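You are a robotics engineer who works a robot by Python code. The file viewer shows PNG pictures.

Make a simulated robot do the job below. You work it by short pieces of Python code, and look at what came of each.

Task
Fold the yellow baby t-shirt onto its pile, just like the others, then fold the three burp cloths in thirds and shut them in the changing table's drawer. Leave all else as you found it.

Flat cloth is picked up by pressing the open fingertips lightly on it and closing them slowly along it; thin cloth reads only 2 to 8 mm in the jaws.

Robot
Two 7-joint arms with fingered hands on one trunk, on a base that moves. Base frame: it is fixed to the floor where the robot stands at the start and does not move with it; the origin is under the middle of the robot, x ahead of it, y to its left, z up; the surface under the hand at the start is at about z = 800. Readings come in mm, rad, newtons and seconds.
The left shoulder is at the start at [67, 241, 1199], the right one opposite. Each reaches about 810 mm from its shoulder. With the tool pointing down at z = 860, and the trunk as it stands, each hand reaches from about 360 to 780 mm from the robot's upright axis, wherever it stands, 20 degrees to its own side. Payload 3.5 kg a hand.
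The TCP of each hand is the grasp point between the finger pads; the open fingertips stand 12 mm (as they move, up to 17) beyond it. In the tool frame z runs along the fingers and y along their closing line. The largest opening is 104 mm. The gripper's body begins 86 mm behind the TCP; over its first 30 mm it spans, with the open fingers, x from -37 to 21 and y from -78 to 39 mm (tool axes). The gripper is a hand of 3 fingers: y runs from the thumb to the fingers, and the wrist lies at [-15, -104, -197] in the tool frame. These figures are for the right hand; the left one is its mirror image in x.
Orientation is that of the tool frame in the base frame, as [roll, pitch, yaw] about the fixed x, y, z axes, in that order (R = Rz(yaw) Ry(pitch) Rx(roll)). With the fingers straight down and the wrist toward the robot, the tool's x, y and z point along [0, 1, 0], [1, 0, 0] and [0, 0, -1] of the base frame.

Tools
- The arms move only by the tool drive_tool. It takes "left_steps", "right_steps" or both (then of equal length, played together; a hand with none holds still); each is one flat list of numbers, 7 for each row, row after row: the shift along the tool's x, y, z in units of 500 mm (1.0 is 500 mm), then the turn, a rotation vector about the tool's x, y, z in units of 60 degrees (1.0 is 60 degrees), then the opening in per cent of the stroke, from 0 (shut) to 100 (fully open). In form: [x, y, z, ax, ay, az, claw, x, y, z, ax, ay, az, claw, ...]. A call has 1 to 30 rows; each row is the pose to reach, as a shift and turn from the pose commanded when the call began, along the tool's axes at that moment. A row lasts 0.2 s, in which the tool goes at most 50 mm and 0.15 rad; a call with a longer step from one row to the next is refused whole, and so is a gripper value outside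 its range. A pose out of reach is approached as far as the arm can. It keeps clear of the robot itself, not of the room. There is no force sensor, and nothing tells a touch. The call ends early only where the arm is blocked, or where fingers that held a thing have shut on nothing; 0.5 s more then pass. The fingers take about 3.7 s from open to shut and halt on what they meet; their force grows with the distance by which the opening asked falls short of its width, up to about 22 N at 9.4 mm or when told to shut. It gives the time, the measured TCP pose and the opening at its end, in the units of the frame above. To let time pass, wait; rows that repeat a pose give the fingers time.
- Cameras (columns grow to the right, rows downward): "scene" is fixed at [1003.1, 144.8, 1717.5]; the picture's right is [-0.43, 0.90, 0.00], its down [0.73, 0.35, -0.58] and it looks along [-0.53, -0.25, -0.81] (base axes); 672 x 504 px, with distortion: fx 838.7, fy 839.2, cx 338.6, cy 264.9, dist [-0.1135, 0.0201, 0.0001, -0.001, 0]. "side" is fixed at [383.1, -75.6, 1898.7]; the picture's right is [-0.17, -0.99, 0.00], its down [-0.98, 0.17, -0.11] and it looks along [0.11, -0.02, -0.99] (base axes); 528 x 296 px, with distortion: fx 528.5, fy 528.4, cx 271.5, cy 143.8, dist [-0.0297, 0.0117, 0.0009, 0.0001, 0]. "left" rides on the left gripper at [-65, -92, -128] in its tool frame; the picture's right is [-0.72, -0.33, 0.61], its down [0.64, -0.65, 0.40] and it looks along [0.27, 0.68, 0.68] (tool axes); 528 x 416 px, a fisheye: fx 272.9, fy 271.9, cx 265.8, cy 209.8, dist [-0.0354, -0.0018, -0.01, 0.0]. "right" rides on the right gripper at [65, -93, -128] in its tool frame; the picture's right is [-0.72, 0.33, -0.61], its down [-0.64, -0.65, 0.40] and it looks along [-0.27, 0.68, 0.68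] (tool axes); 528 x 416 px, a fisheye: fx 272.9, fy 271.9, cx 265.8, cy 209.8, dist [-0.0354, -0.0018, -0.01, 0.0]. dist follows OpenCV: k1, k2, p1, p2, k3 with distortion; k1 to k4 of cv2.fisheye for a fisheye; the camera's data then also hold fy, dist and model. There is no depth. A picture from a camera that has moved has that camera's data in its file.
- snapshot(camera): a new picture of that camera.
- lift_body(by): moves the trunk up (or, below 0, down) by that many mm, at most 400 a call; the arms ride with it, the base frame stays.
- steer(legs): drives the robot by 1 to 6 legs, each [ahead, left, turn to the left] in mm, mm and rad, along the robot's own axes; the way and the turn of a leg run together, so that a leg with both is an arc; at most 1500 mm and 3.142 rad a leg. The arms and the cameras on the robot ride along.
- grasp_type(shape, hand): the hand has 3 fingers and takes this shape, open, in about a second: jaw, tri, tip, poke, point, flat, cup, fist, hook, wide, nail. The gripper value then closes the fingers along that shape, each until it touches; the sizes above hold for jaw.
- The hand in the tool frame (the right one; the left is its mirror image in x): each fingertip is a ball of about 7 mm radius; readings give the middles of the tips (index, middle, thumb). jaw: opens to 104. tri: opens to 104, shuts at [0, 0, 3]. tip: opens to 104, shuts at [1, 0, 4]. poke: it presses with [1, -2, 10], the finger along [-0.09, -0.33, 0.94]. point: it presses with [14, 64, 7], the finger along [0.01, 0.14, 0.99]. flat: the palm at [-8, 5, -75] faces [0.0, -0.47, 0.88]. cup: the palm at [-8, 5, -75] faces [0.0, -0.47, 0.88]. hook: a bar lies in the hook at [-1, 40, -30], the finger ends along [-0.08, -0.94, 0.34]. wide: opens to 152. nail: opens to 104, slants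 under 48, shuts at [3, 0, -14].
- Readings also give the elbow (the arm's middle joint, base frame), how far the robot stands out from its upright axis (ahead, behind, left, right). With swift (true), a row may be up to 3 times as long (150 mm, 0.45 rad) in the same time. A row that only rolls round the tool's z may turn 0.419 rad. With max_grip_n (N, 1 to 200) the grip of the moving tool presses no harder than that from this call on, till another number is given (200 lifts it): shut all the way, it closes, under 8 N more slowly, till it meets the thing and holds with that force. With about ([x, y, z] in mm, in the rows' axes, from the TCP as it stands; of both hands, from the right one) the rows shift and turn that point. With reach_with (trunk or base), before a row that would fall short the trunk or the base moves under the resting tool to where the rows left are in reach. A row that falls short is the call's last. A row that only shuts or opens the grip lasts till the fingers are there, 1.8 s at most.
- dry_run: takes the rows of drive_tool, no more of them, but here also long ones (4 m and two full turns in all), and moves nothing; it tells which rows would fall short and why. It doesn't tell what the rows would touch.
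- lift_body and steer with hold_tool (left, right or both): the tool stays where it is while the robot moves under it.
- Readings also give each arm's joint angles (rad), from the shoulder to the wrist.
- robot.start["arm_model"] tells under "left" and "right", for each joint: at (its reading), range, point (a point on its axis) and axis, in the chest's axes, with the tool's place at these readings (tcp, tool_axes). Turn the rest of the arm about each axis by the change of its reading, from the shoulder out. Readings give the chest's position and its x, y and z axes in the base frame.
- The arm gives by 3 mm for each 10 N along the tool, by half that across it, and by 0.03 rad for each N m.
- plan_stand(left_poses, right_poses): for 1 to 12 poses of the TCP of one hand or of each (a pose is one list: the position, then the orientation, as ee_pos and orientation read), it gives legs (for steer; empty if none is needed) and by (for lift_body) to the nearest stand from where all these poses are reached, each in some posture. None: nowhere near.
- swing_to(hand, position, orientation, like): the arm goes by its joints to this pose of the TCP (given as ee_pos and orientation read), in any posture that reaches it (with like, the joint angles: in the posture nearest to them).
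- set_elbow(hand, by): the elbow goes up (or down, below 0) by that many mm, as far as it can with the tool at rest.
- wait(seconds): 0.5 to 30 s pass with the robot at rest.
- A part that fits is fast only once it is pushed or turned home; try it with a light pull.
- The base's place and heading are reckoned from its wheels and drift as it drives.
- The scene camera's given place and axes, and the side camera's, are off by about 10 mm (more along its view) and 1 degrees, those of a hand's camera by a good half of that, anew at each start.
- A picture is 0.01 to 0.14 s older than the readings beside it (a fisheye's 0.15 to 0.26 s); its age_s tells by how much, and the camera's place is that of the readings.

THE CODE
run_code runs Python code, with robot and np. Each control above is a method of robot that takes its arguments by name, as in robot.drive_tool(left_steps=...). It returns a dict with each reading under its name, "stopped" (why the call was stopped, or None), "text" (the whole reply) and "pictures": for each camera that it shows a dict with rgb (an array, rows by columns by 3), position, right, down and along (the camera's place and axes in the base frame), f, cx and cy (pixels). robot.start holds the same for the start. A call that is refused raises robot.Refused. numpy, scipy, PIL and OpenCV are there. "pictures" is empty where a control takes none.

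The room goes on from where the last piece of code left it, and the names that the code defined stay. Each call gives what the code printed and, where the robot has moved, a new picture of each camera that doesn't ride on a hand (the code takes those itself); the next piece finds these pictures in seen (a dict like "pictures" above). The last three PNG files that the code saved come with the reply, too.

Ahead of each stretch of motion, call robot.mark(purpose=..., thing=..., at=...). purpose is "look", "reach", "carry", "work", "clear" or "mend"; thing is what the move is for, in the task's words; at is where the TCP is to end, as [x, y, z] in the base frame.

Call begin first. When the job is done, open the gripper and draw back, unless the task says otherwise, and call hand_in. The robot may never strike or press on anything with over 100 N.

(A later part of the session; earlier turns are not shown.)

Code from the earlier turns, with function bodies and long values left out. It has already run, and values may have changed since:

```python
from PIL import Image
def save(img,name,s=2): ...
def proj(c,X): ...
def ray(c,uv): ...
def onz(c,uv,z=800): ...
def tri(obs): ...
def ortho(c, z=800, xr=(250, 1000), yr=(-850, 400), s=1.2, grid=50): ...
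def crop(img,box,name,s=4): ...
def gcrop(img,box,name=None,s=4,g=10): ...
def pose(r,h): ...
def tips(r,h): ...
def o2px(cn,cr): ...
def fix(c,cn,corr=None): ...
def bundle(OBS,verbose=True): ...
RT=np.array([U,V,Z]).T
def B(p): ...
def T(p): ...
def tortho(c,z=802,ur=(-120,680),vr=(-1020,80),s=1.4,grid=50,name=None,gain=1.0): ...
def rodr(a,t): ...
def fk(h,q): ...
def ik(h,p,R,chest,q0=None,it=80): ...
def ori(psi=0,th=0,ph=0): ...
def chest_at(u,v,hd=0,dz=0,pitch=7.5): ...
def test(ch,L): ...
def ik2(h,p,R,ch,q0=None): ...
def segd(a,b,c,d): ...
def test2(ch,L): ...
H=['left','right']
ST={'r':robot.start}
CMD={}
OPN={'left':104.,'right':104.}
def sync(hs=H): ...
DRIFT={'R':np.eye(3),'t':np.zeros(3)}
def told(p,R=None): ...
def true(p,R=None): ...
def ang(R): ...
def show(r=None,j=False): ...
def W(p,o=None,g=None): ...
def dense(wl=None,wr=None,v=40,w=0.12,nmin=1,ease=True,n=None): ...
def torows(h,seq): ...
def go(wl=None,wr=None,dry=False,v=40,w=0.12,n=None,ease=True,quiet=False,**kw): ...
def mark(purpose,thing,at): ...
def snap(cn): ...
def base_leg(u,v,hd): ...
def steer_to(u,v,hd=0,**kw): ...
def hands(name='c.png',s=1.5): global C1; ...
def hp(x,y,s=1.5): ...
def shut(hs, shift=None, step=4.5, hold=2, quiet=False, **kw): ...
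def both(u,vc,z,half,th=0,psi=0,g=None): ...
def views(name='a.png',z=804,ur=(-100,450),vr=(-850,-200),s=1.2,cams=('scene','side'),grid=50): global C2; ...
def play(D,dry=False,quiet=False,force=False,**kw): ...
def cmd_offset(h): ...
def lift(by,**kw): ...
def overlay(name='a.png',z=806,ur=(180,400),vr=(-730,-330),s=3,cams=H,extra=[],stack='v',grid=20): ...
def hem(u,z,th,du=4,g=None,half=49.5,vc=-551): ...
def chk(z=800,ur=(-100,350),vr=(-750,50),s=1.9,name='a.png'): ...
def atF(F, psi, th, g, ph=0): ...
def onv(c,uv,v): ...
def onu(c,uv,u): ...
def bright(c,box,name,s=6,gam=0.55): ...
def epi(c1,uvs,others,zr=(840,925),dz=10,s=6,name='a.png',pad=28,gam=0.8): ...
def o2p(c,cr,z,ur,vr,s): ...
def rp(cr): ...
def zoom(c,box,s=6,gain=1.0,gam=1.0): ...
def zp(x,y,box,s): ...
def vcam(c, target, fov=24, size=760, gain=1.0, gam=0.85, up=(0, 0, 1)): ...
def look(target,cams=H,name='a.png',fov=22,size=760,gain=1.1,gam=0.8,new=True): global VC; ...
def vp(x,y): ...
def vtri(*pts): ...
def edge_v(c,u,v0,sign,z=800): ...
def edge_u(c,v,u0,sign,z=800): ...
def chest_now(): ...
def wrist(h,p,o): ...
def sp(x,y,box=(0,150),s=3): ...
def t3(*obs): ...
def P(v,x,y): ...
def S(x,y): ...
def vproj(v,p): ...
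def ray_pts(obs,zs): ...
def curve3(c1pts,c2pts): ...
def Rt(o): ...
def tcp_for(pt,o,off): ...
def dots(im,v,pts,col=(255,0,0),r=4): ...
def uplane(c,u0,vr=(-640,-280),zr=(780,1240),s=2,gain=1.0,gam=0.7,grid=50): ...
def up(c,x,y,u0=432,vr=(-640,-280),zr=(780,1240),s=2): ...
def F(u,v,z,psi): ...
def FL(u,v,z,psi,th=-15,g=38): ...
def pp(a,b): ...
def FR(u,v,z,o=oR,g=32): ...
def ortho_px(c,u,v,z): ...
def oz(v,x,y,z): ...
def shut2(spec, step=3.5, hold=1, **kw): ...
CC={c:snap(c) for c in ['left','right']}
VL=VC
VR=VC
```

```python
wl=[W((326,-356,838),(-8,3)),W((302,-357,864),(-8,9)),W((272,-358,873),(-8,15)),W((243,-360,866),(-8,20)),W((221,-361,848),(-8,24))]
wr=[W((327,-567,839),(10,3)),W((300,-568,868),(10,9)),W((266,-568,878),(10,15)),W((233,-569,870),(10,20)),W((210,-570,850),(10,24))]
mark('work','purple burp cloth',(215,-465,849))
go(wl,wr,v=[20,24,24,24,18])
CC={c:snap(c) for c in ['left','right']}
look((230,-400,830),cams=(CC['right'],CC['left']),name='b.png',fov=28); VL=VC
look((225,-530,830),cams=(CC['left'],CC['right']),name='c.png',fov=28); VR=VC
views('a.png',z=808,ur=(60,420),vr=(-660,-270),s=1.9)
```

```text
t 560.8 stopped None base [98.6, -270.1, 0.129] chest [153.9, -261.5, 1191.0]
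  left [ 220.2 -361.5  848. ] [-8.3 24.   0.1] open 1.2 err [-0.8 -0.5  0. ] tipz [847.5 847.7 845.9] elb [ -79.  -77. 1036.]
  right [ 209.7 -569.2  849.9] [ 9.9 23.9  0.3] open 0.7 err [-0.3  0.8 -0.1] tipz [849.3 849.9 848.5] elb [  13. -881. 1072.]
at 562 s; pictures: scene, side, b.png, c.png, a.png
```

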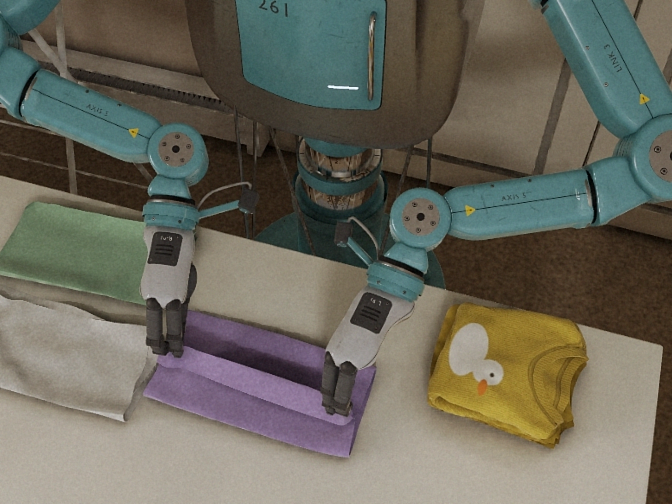

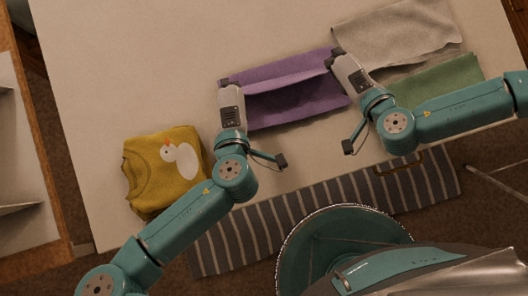

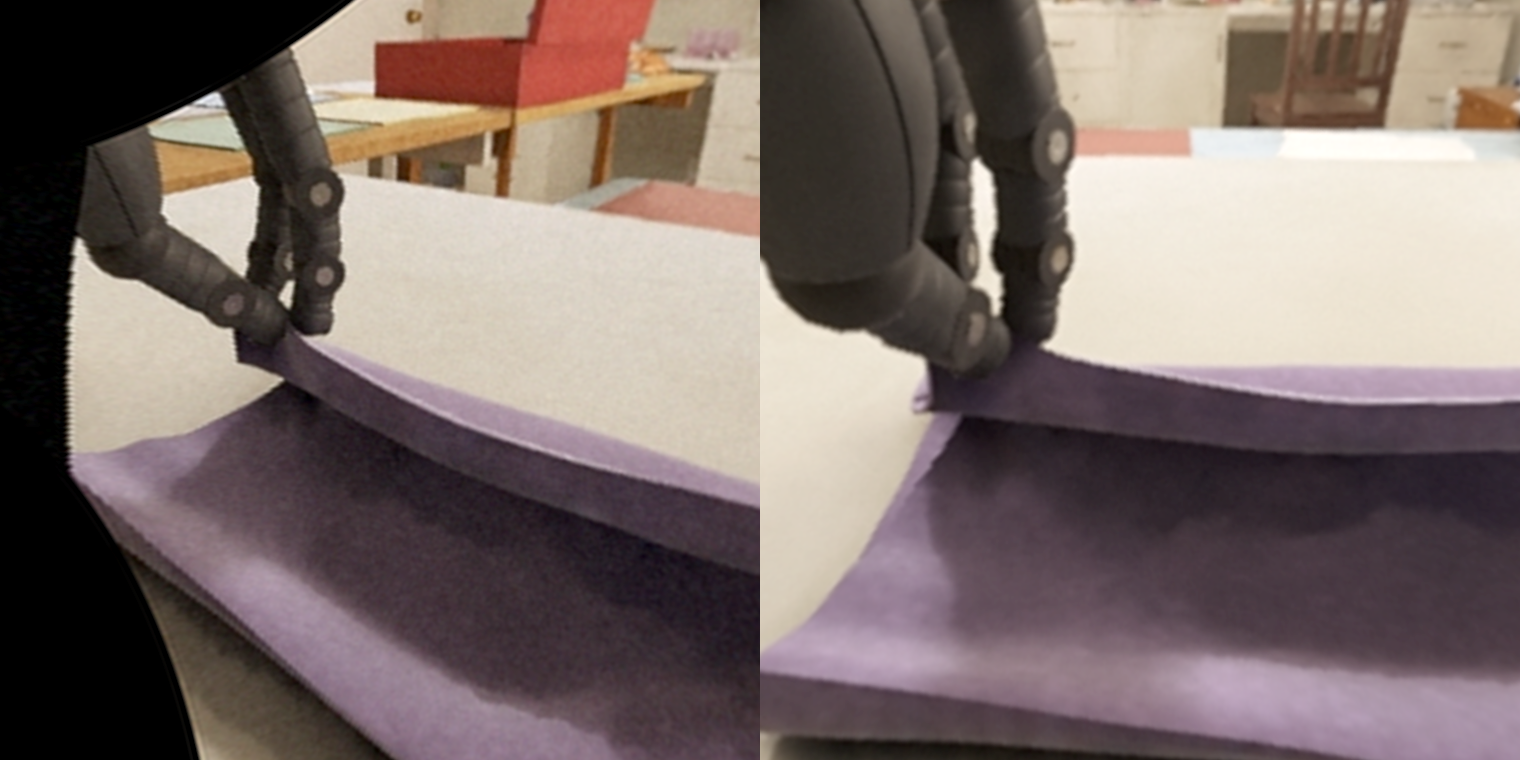

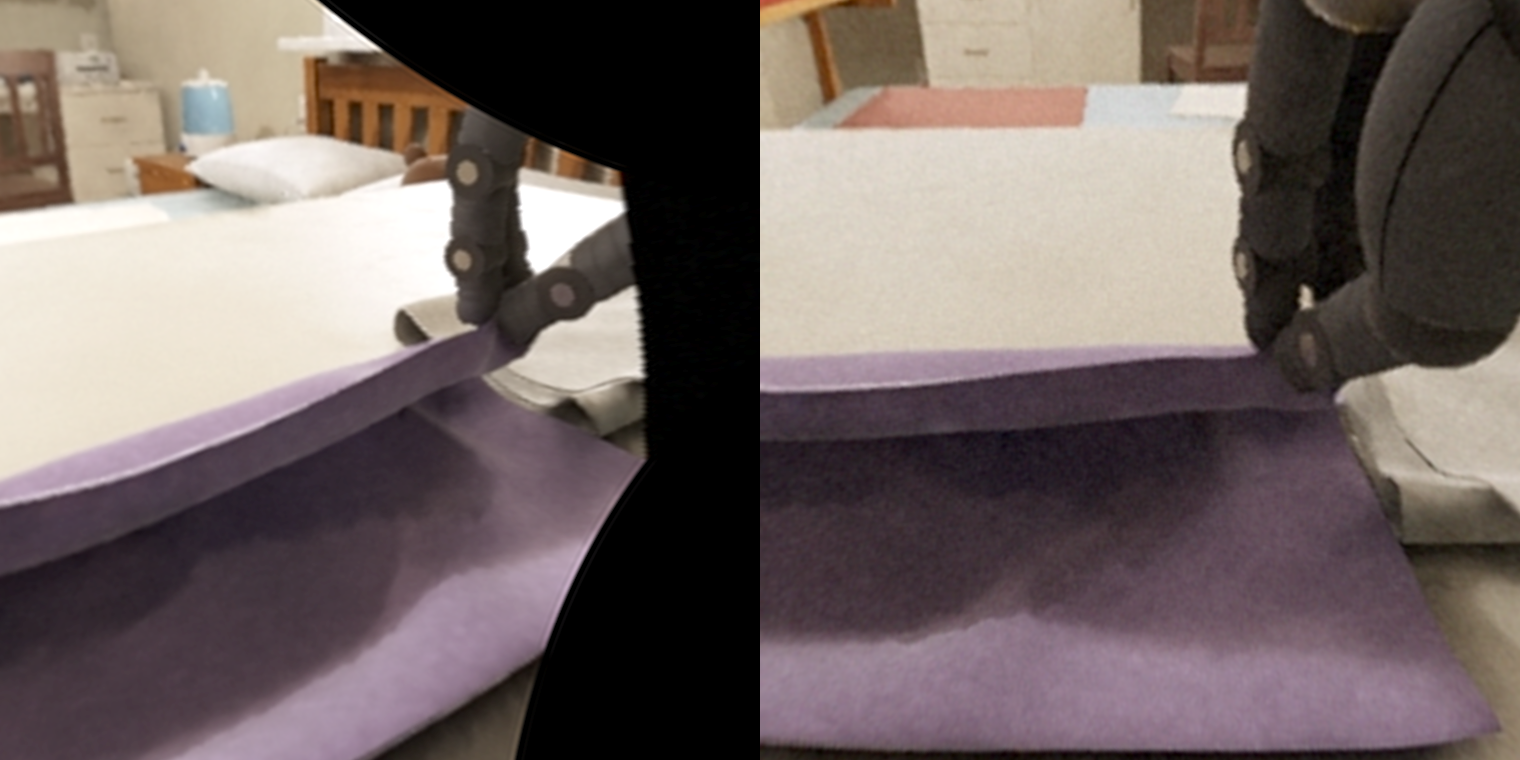

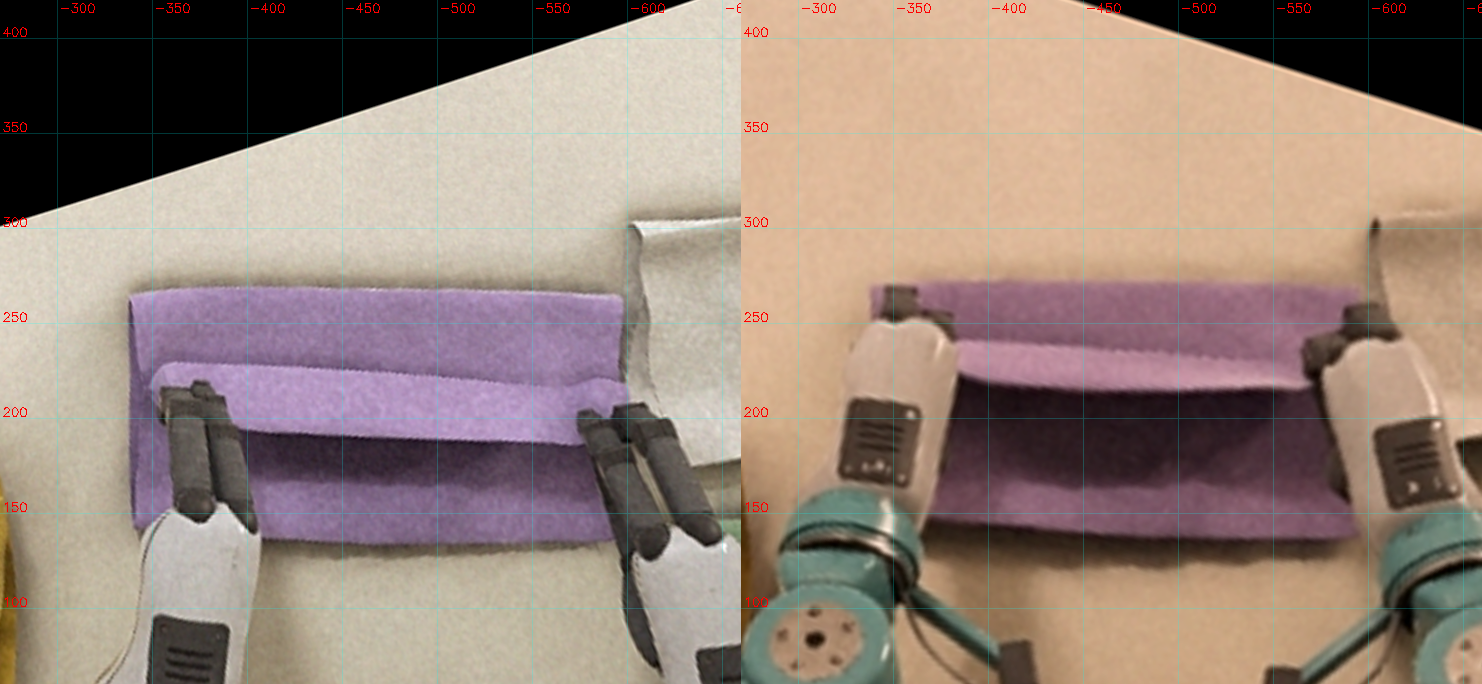

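```python
mark('work','purple burp cloth',(210,-465,845))
go([W((215,-361,845),(-8,28))],[W((204,-570,846),(10,28))],v=6,ease=False,quiet=True)
mark('clear','purple burp cloth',(190,-465,848))
go([W((215,-361,845),(-8,28),13)],[W((204,-570,846),(10,28),13)],n=1,ease=False,quiet=True)
go([W((196,-361,848),(-8,24),22)],[W((185,-570,849),(10,24),22)],v=10,ease=False)
CC={c:snap(c) for c in ['left','right']}
look((200,-400,820),cams=(CC['right'],CC['left']),name='b.png',fov=28); VL=VC
look((195,-530,820),cams=(CC['left'],CC['right']),name='c.png',fov=28); VR=VC
views('a.png',z=808,ur=(60,420),vr=(-660,-270),s=1.9)
```

```text
t 564.4 stopped None base [98.6, -270.1, 0.129] chest [153.8, -261.6, 1191.0]
  left [ 196.  -360.8  847.8] [-8.1 24.2  0.1] open 21.4 err [-0.   0.2 -0.2] tipz [851.5 851.1 837.1] elb [ -91.  -71. 1032.]
  right [ 184.3 -570.1  848.7] [10.3 23.8 -0.2] open 20.9 err [-0.7 -0.1 -0.3] tipz [852.3 852.8 838.3] elb [   8. -884. 1063.]
at 564 s; pictures: scene, side, b.png, c.png, a.png
```

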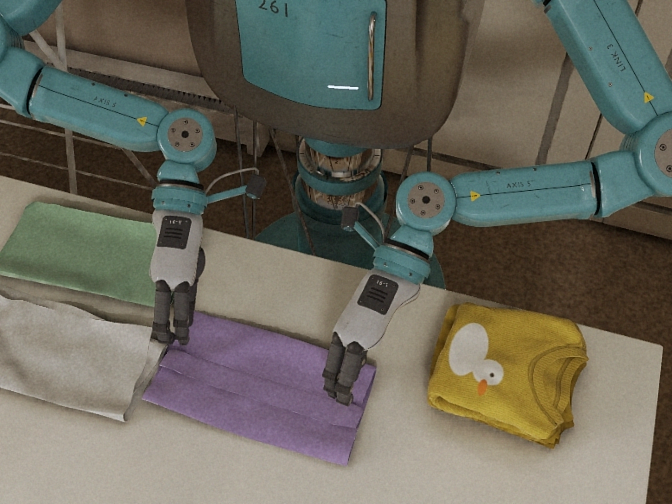

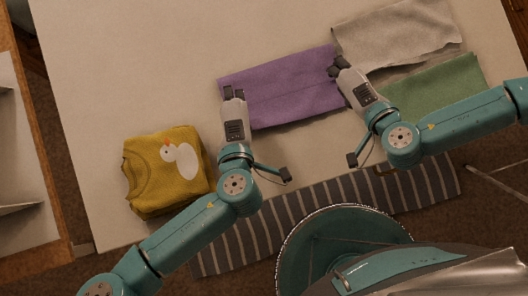

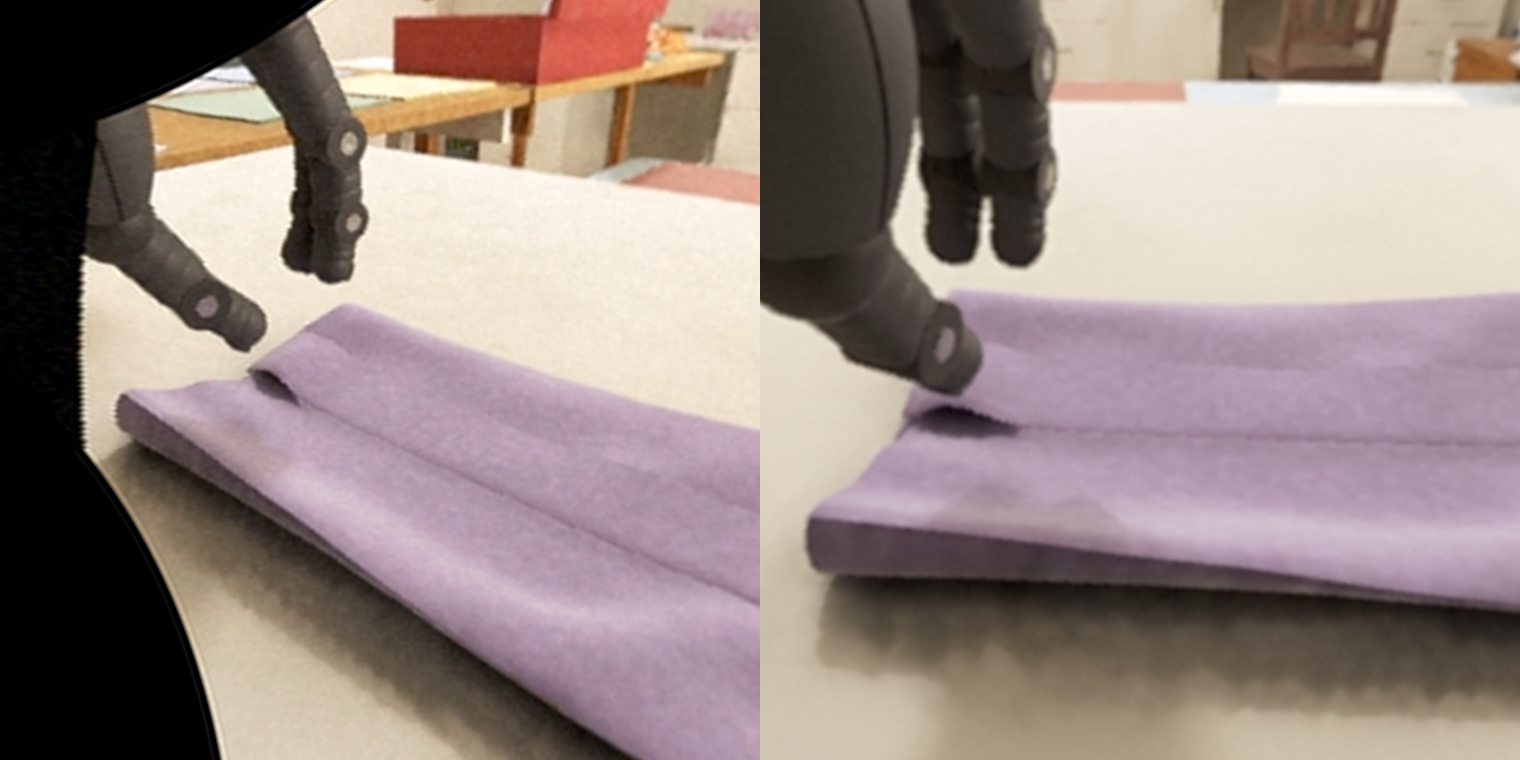

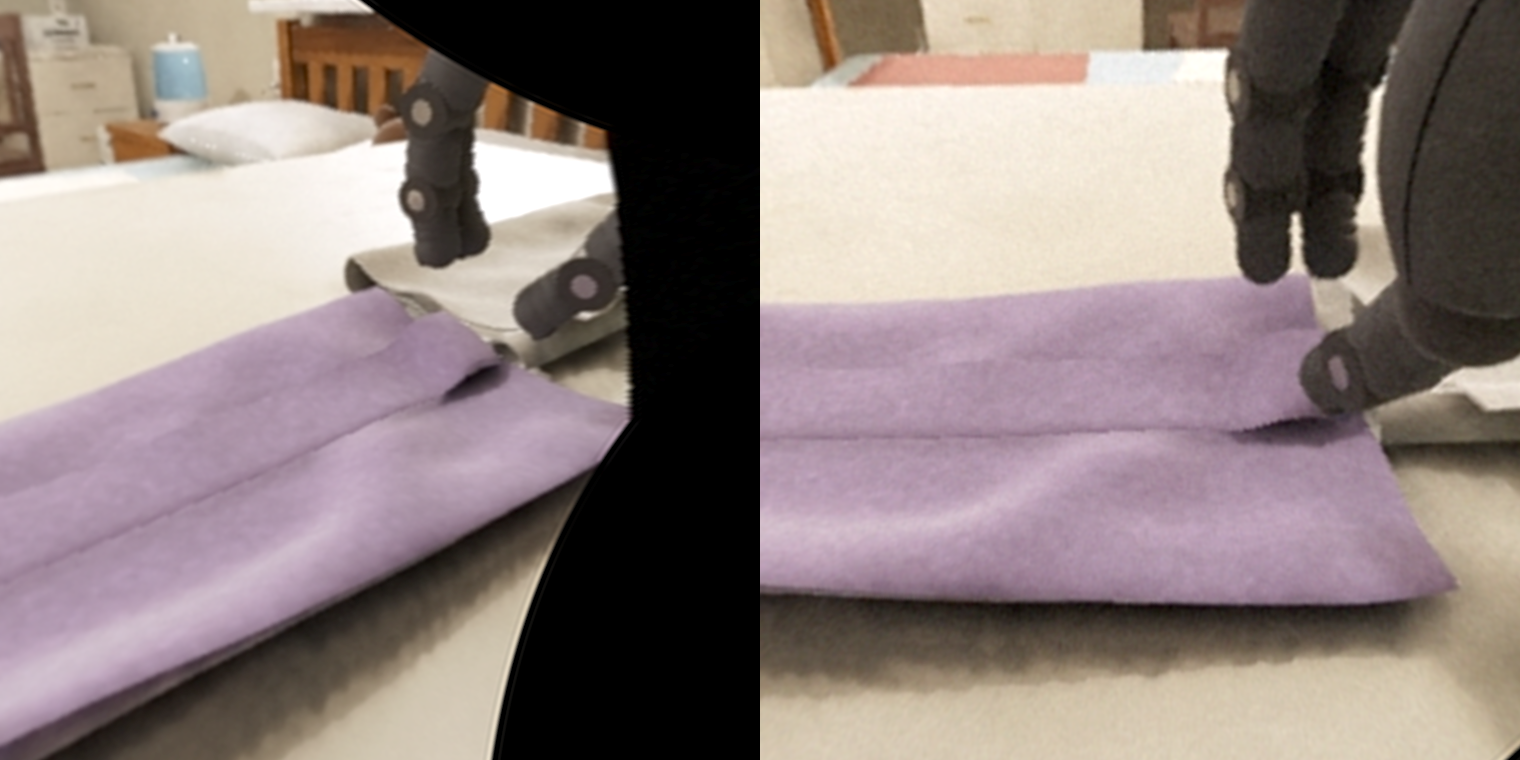

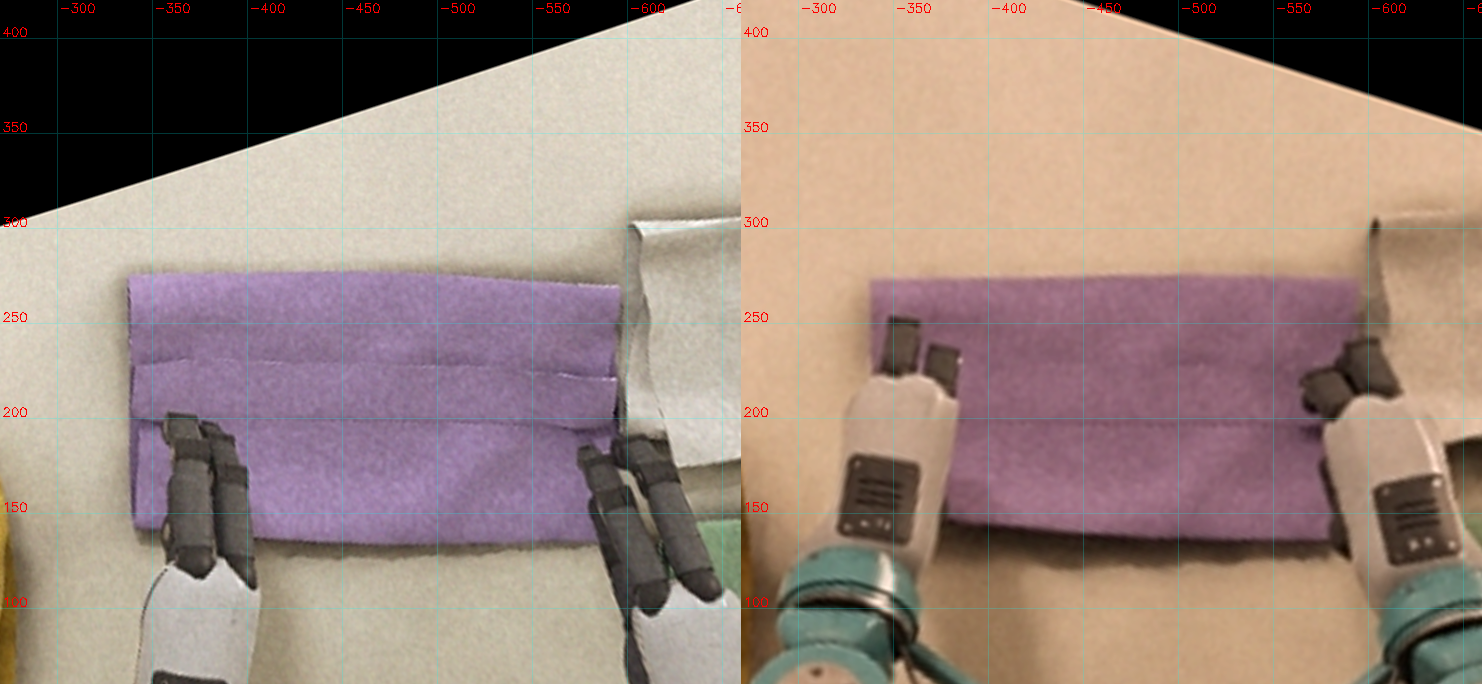

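```python
CC={c:snap(c) for c in ['left','right','scene','side']}
look((215,-350,812),cams=(CC['right'],CC['left']),name='a.png',fov=10,gain=1.15); VL=VC
look((210,-580,812),cams=(CC['left'],CC['right']),name='b.png',fov=10,gain=1.15); VR=VC
i1,v1=vcam(CC['scene'],(215,-350,812),3,760,1.4,0.9,up=(1,0,0)); i2,v2=vcam(CC['scene'],(210,-580,812),3,760,1.4,0.9,up=(1,0,0))
Image.fromarray(np.hstack([i1,i2])).save('c.png')
```

```text
at 564 s; pictures: a.png, b.png, c.png
```

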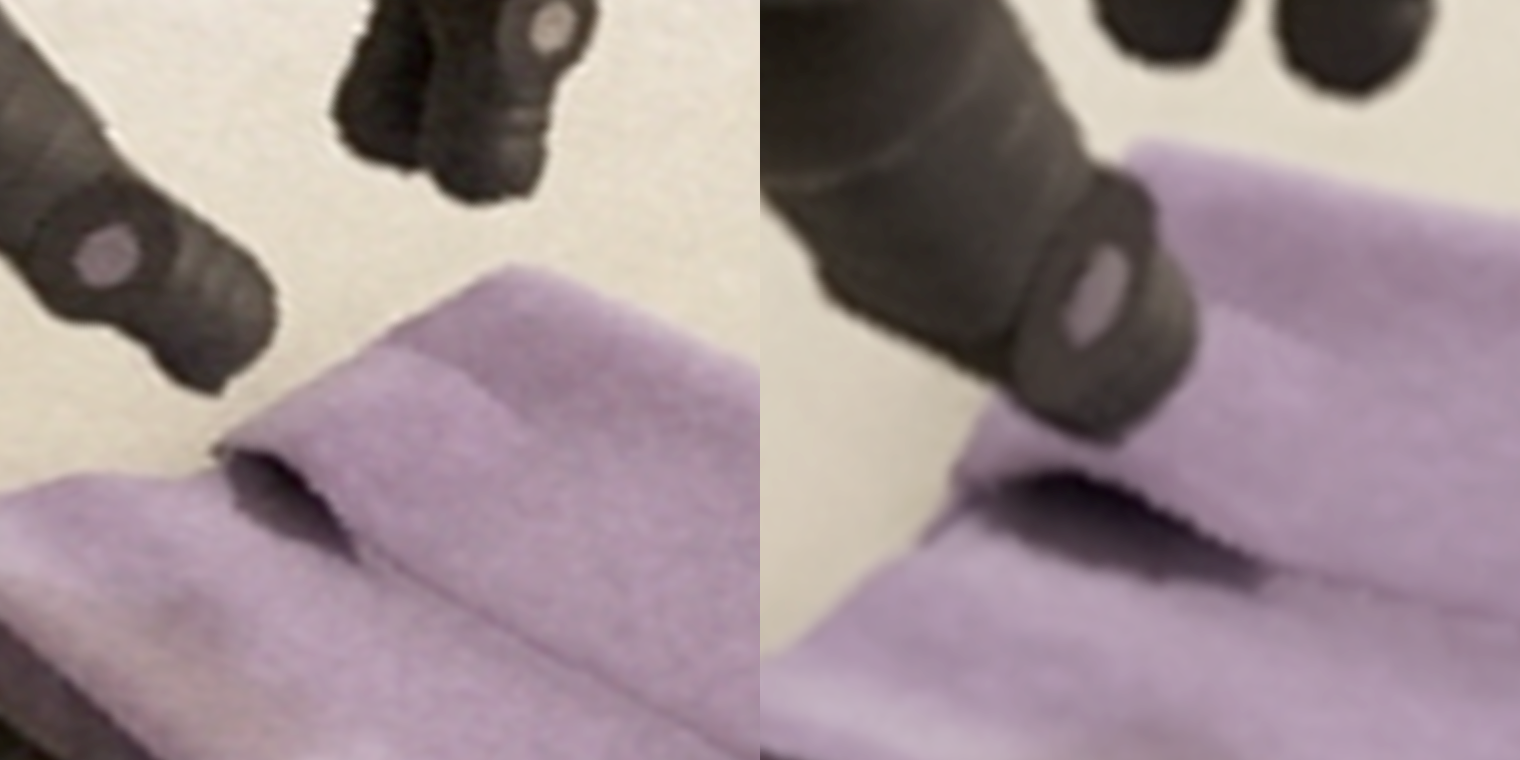

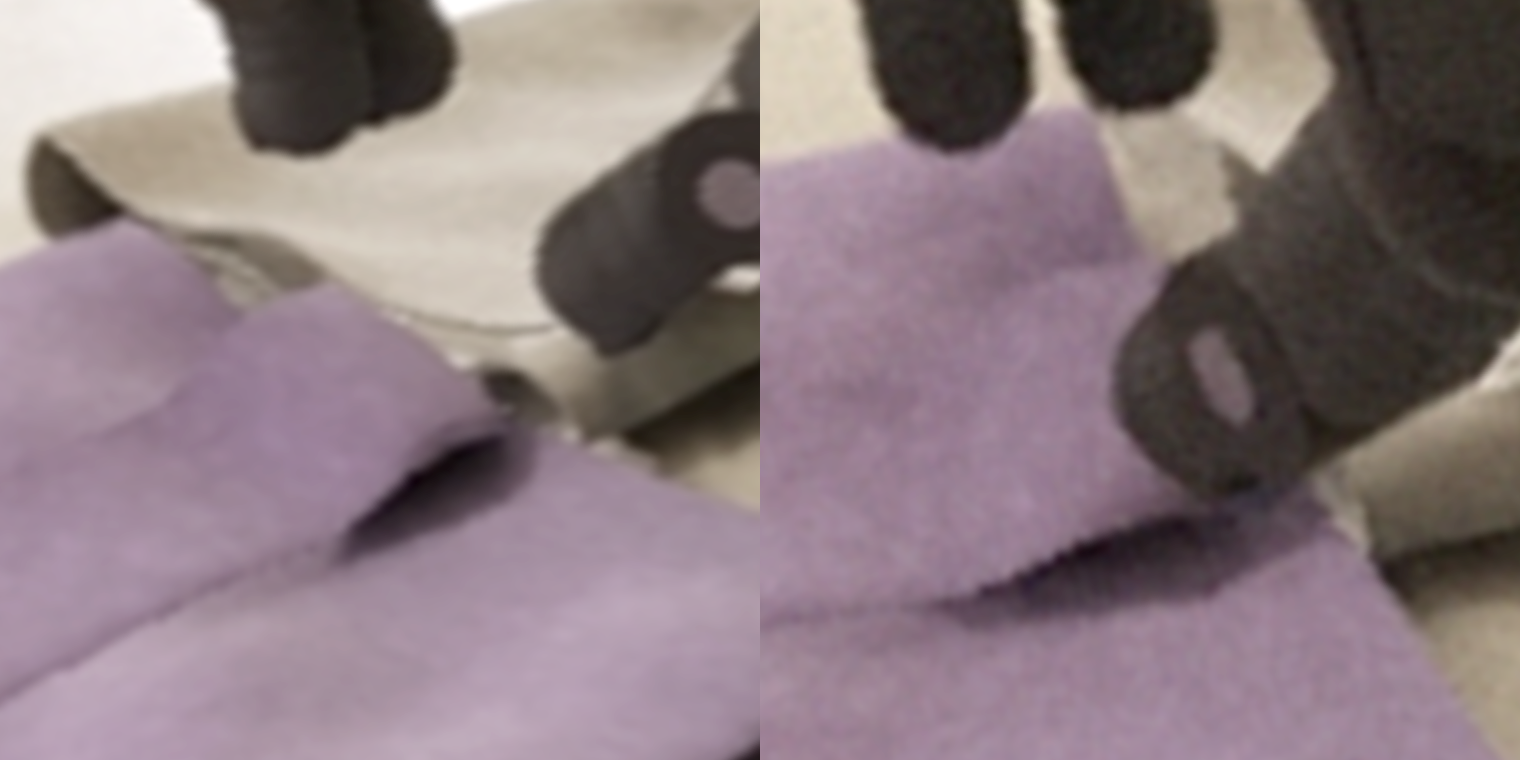

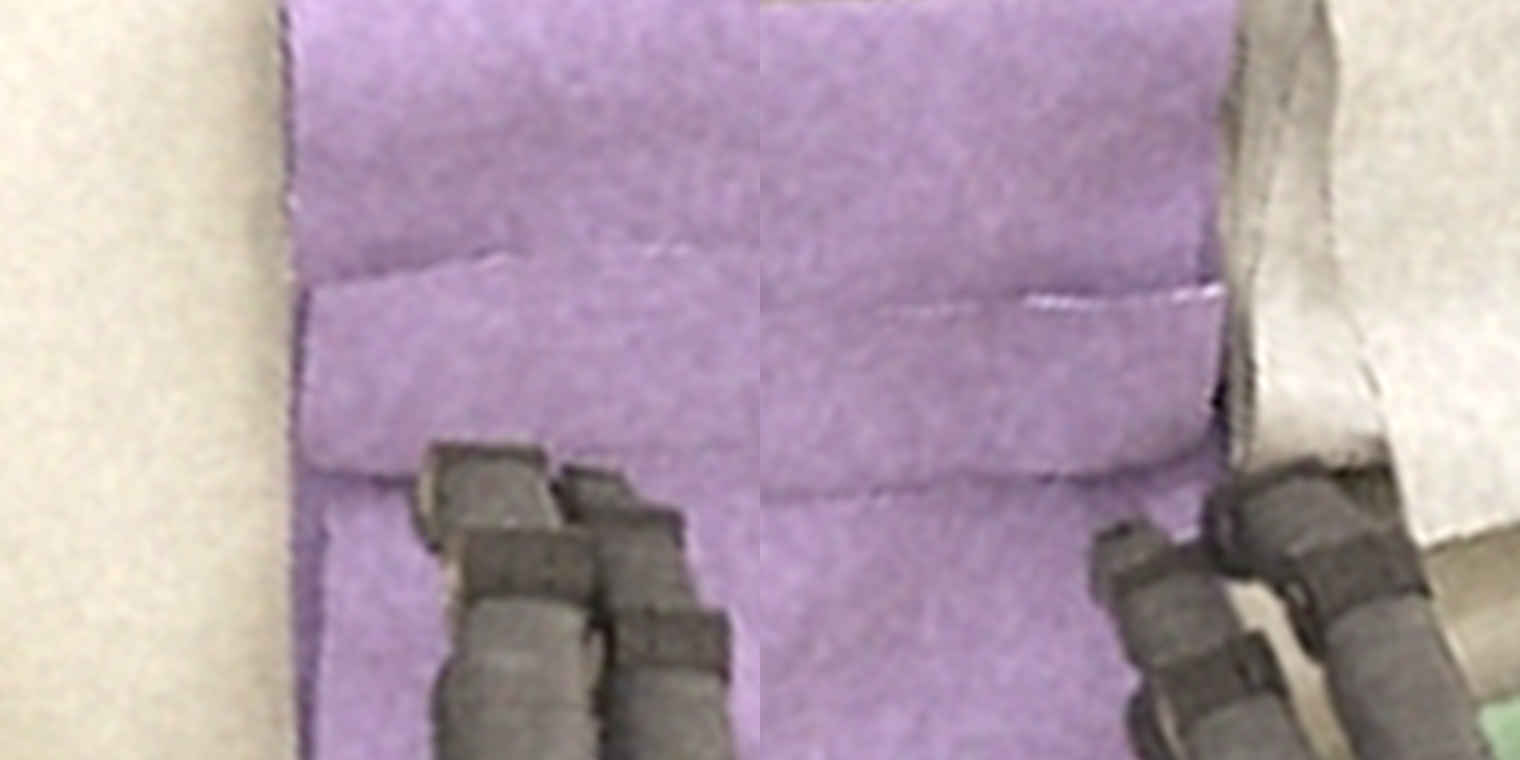

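```python
print('R lip corner',t3(P(VR[0],330,283),P(v2,465,287)))
print('L lip corner',t3(P(VL[0],372,348),P(v1,312,292)))
print('L arch',t3(P(VL[0],268,452),P(VL[1],315,470)))
print('R arch',t3(P(VR[0],450,447),P(VR[1],390,520)))
print('R lip edge pts (scene on z=815)',[oz(v2,x,y,815) for x,y in [(465,287),(300,300),(130,312)]])
# free edge of the lip seen from left cam & scene
ptsA=[P(VR[0],x,y) for x,y in [(330,283),(285,297),(240,325),(200,362),(165,400),(100,428),(20,445)]]
ptsB=[P(v2,x,y) for x,y in [(465,287),(400,298),(340,303),(280,299),(200,305),(130,312),(20,316)]]
```

```text
R lip corner (array([ 226.2, -589.6,  818.2]), [[0.5, -1.0], [0.6, 0.8]])
L lip corner (array([ 226.1, -339.7,  809. ]), [[1.2, 1.0], [1.4, -0.7]])
L arch (array([ 197.1, -349.5,  810.4]), [[1.6, -1.8], [2.2, 2.1]])
R arch (array([ 193.9, -575.6,  808.8]), [[1.0, 0.9], [1.0, -1.2]])
R lip edge pts (scene on z=815) [array([ 224., -592.,  815.]), array([ 225.7, -566.6,  815. ]), array([ 227.7, -541. ,  815. ])]
at 564 s; pictures: none, as the robot has not moved
```

```python
for X,j in curve3(ptsA,ptsB): print(X,j)
# side edge of the flap behind the lip: left cam vs right cam
pa=[P(VR[0],x,y) for x,y in [(125,220),(165,245),(200,275),(235,310)]]
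pb=[P(VR[1],x,y) for x,y in [(330,105),(350,160),(368,215),(385,258)]]
for X,j in curve3(pa,pb): print('side',X,j)
```

```text
[ 225.4 -587.2  818.4] 10
[ 225.4 -580.7  818.8] 29
[ 225.5 -575.2  818.1] 46
[ 225.6 -570.2  816.9] 62
[ 225.8 -566.1  815. ] 76
[ 225.7 -562.   813.1] 90
[ 225.4 -557.7  811.7] 104
[ 225.7 -552.7  811.5] 119
[ 225.9 -547.6  811.5] 134
[ 226.4 -542.7  812.1] 148
[ 227.  -538.2  812.5] 161
side [ 270.1 -592.2  812.9] 0
side [ 267.3 -591.6  813.4] 0
side [ 264.4 -591.   813.7] 5
side [ 261.5 -590.8  813.4] 22
side [ 259.2 -590.7  812.7] 41
side [ 257.  -590.7  811.9] 60
side [ 254.7 -590.6  811.1] 78
side [ 252.6 -590.6  810.3] 97
side [ 250.7 -590.6  809.3] 117
side [ 248.7 -590.5  808.4] 136
side [ 246.9 -590.6  807.5] 154
at 564 s; pictures: none, as the robot has not moved
```

```python
fo30=(-2.5,22.6,4)
o=(6,-20)
wr=[W((215,-578,850),(8,0),28),W(tcp_for((245,-581,826),o,fo30),o,30),W(tcp_for((241,-581,813.3),o,fo30),o,30),W(tcp_for((222,-581,813.0),o,fo30),o,30)]
wl=[W((205,-368,856),(-12,8),28),W((212,-378,858),(-18,-8),34),W((214,-382,858),(-19,-11),36),W((215,-385,858),(-20,-12),36)]
print([np.round(w[0]) for w in wr])
mark('mend','purple burp cloth',wr[-1][0])
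go(wl,wr,v=[25,20,8,7],w=0.13)
CC={c:snap(c) for c in ['left','right','scene']}
look((215,-575,815),cams=(CC['left'],CC['right']),name='b.png',fov=13,gain=1.15); VR=VC
views('a.png',z=808,ur=(60,420),vr=(-660,-270),s=1.9)
```

```text
[array([ 215., -578.,  850.]), array([ 225., -581.,  837.]), array([ 221., -581.,  825.]), array([ 202., -581.,  824.])]
t 567.3 stopped None base [98.6, -270.1, 0.129] chest [153.7, -261.7, 1191.6]
  left [ 214.9 -385.7  858.3] [-19.7 -12.    0.3] open 35.4 err [-0.1 -0.7  0.3] tipz [848.3 849.2 860.2] elb [  -2. -125. 1089.]
  right [ 201.9 -580.4  824.8] [  6.1 -19.9   0. ] open 29.4 err [-0.1  0.2  0.3] tipz [813.  814.2 829.6] elb [  42. -838. 1110.]
at 567 s; pictures: scene, side, b.png, a.png
```

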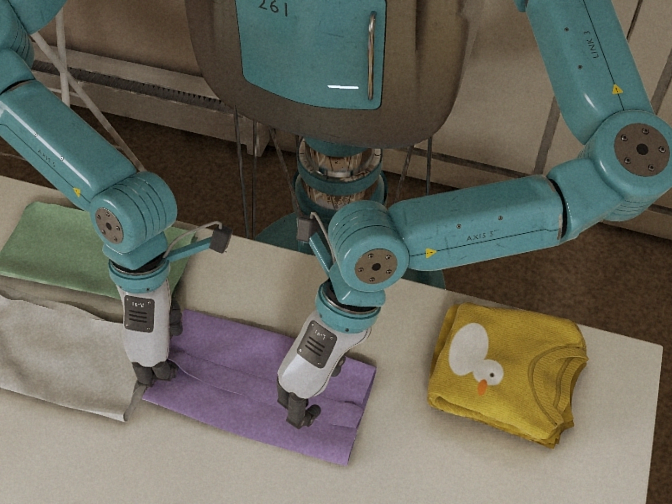

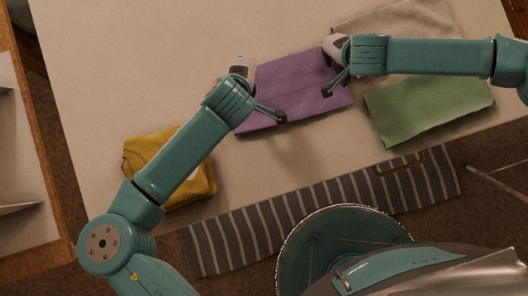

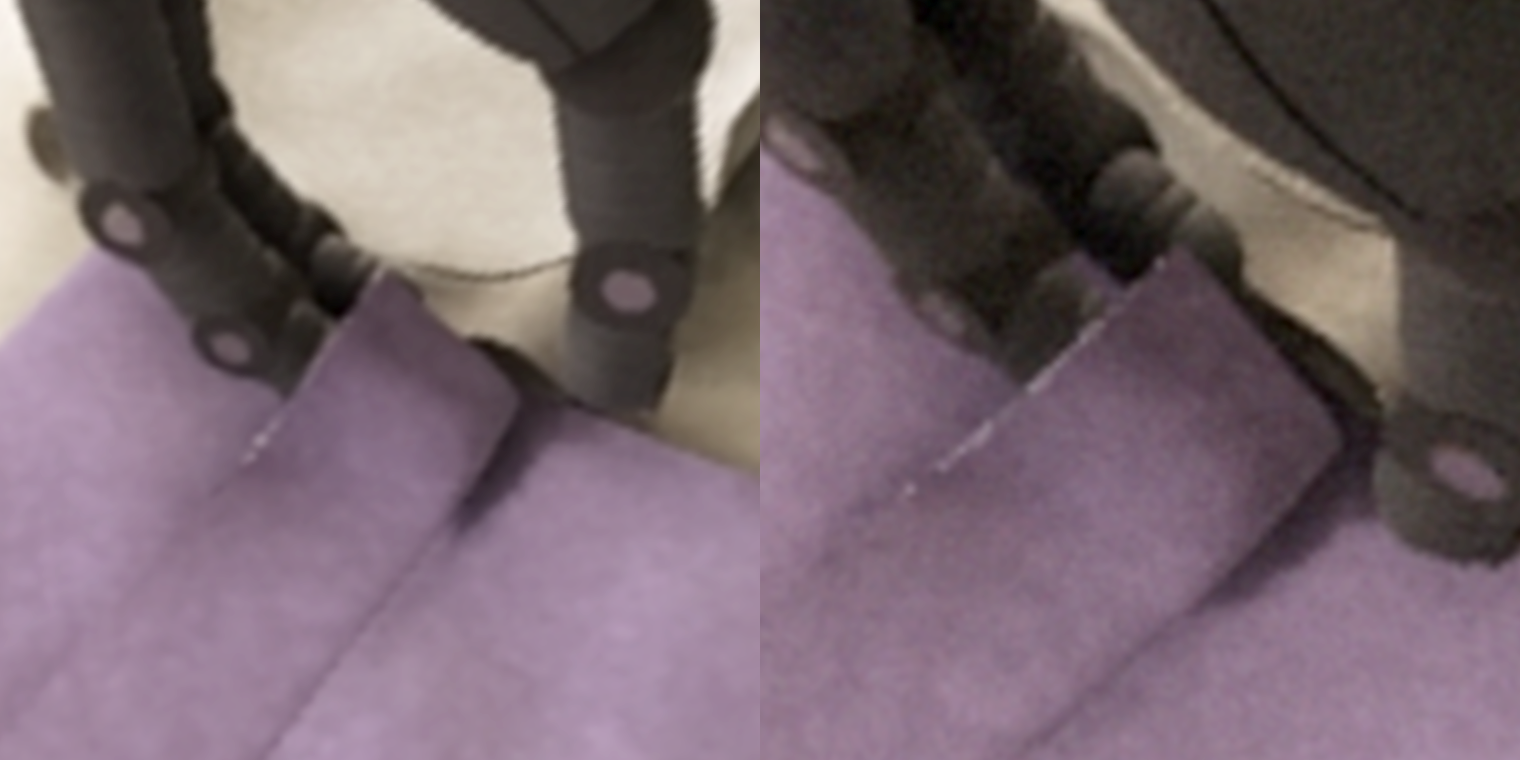

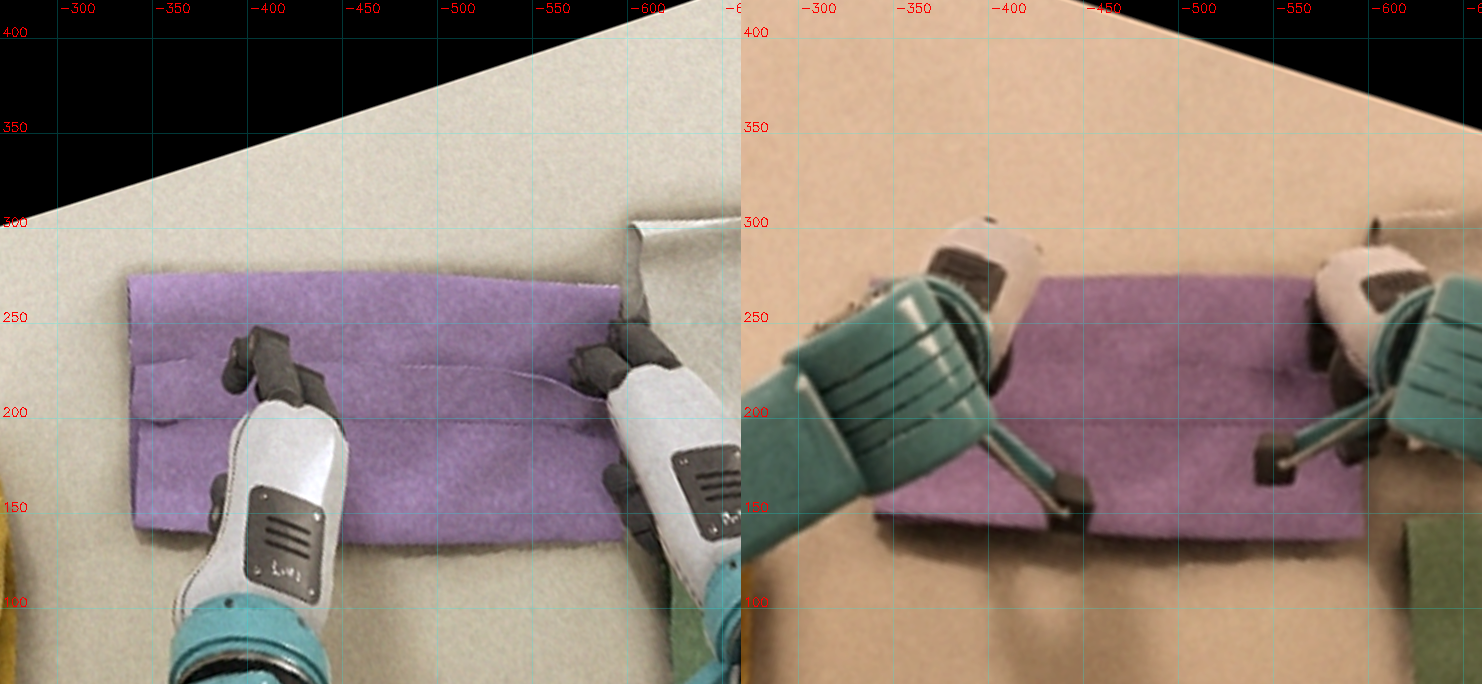

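```python
mark('mend','purple burp cloth',(205,-577,825))
shut(['right'],shift={'right':(4,4,0.5)},step=5,hold=1,quiet=True)
go(None,[W((200,-577,840),(6,-12)),W((190,-577,856),(10,0)),W((186,-577,864),(14,8))],v=12)
CC={c:snap(c) for c in ['left','right','scene']}
look((205,-530,825),cams=(CC['left'],CC['right']),name='b.png',fov=22,gain=1.15); VR=VC
views('a.png',z=808,ur=(60,420),vr=(-660,-270),s=1.9)
```

```text
t 571.5 stopped None base [98.6, -270.1, 0.129] chest [153.6, -261.5, 1191.8]
  left [ 214.8 -385.4  858.2] [-19.7 -12.    0.2] open 35.4 err [-0.2 -0.4  0.2] tipz [848.2 849.  860.1] elb [  -2. -125. 1089.]
  right [ 185.7 -576.7  864. ] [14.   7.9  0. ] open 0.0 err [-0.3  0.3  0. ] tipz [860.3 863.  860.7] elb [  22. -892. 1111.]
at 572 s; pictures: scene, side, b.png, a.png
```

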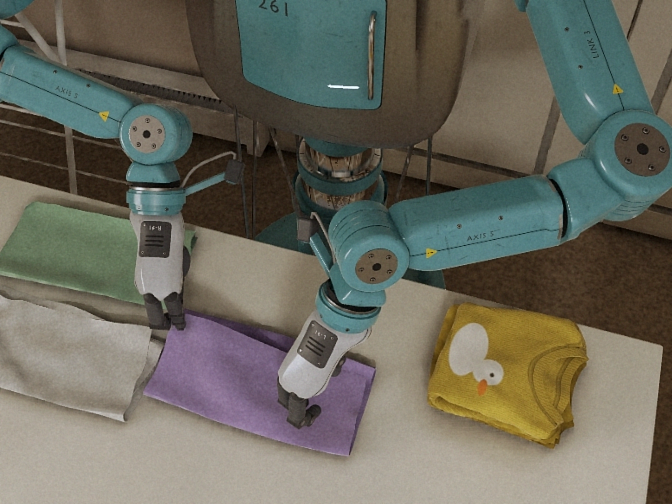

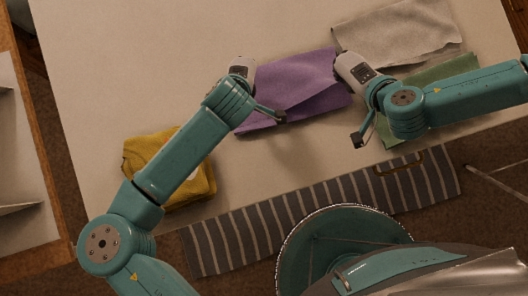

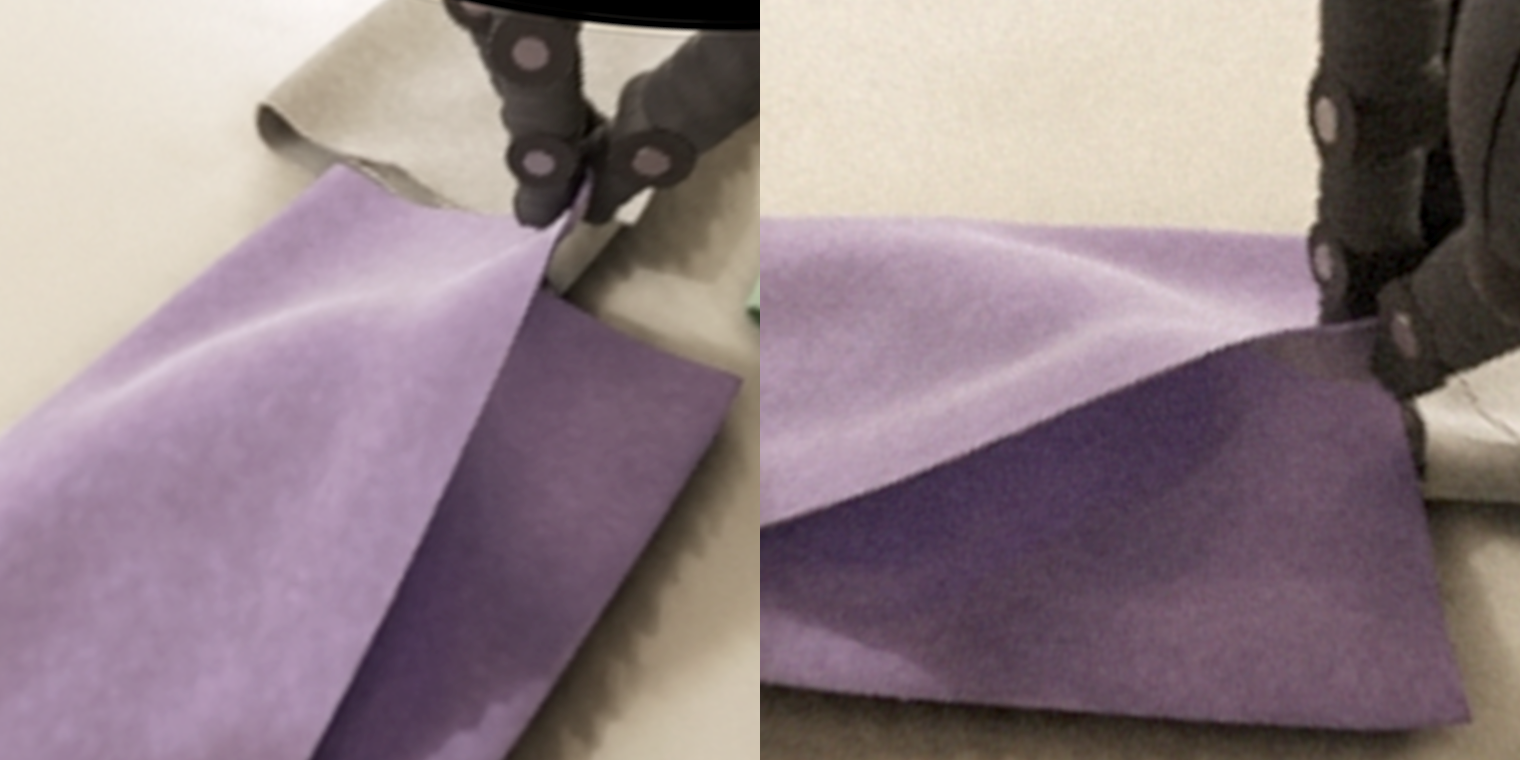

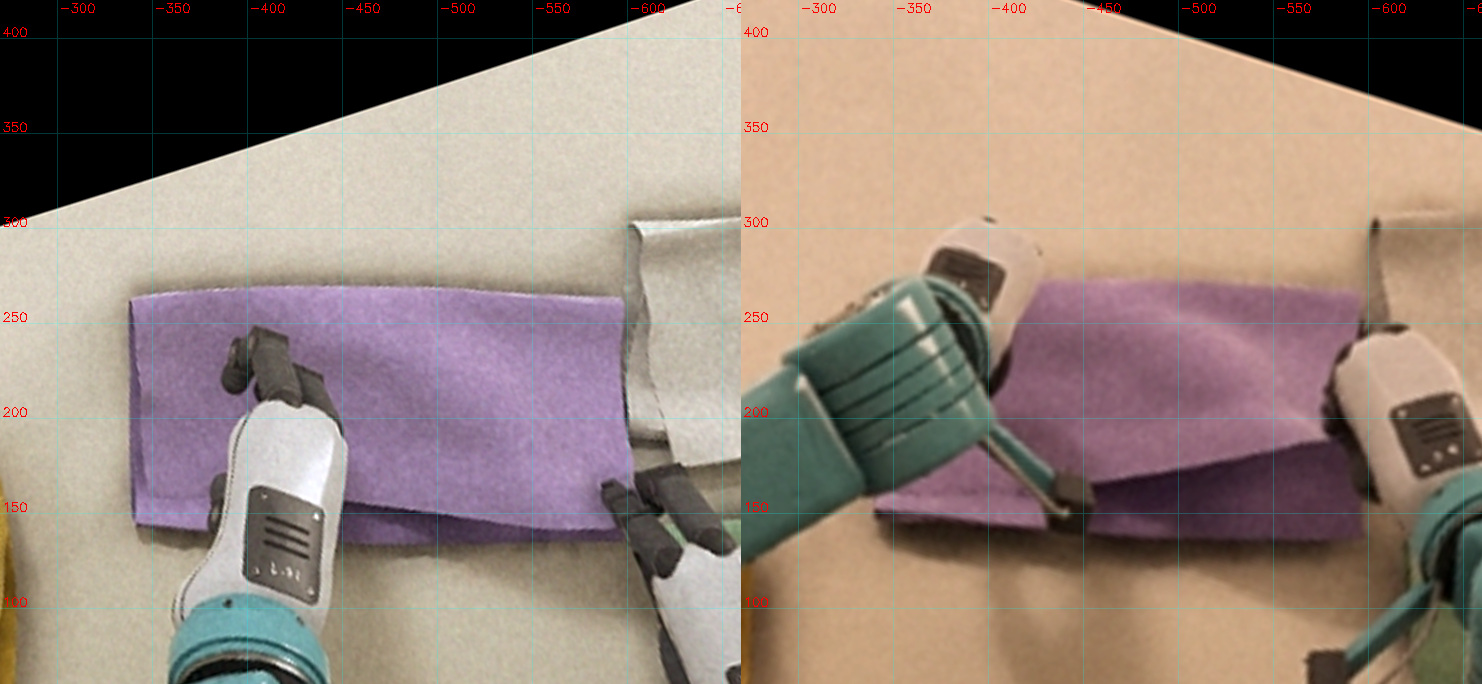

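```python
mark('work','purple burp cloth',(168,-578,828))
go(None,[W((175,-578,848),(12,22)),W((169,-578,830),(10,34))],v=12,quiet=True)
mark('clear','purple burp cloth',(160,-578,834))
go(None,[W((169,-578,830),(10,34),13)],n=1,ease=False,quiet=True)
go(None,[W((159,-578,836),(10,32),20)],v=6,ease=False)
CC={c:snap(c) for c in ['left','right','scene']}
look((170,-565,820),cams=(CC['left'],CC['right']),name='b.png',fov=18,gain=1.15); VR=VC
views('a.png',z=808,ur=(60,420),vr=(-660,-270),s=1.9)
```

```text
t 575.5 stopped None base [98.6, -270.1, 0.129] chest [153.9, -261.6, 1190.9]
  left [ 214.9 -385.6  858.2] [-19.7 -12.    0.2] open 35.4 err [-0.1 -0.6  0.2] tipz [848.2 849.  860.1] elb [  -2. -125. 1089.]
  right [ 159.5 -578.   835.9] [ 9.9 32.1  0.1] open 21.2 err [ 0.5 -0.  -0.1] tipz [841.7 841.9 823.7] elb [  -8. -890. 1040.]
at 575 s; pictures: scene, side, b.png, a.png
```

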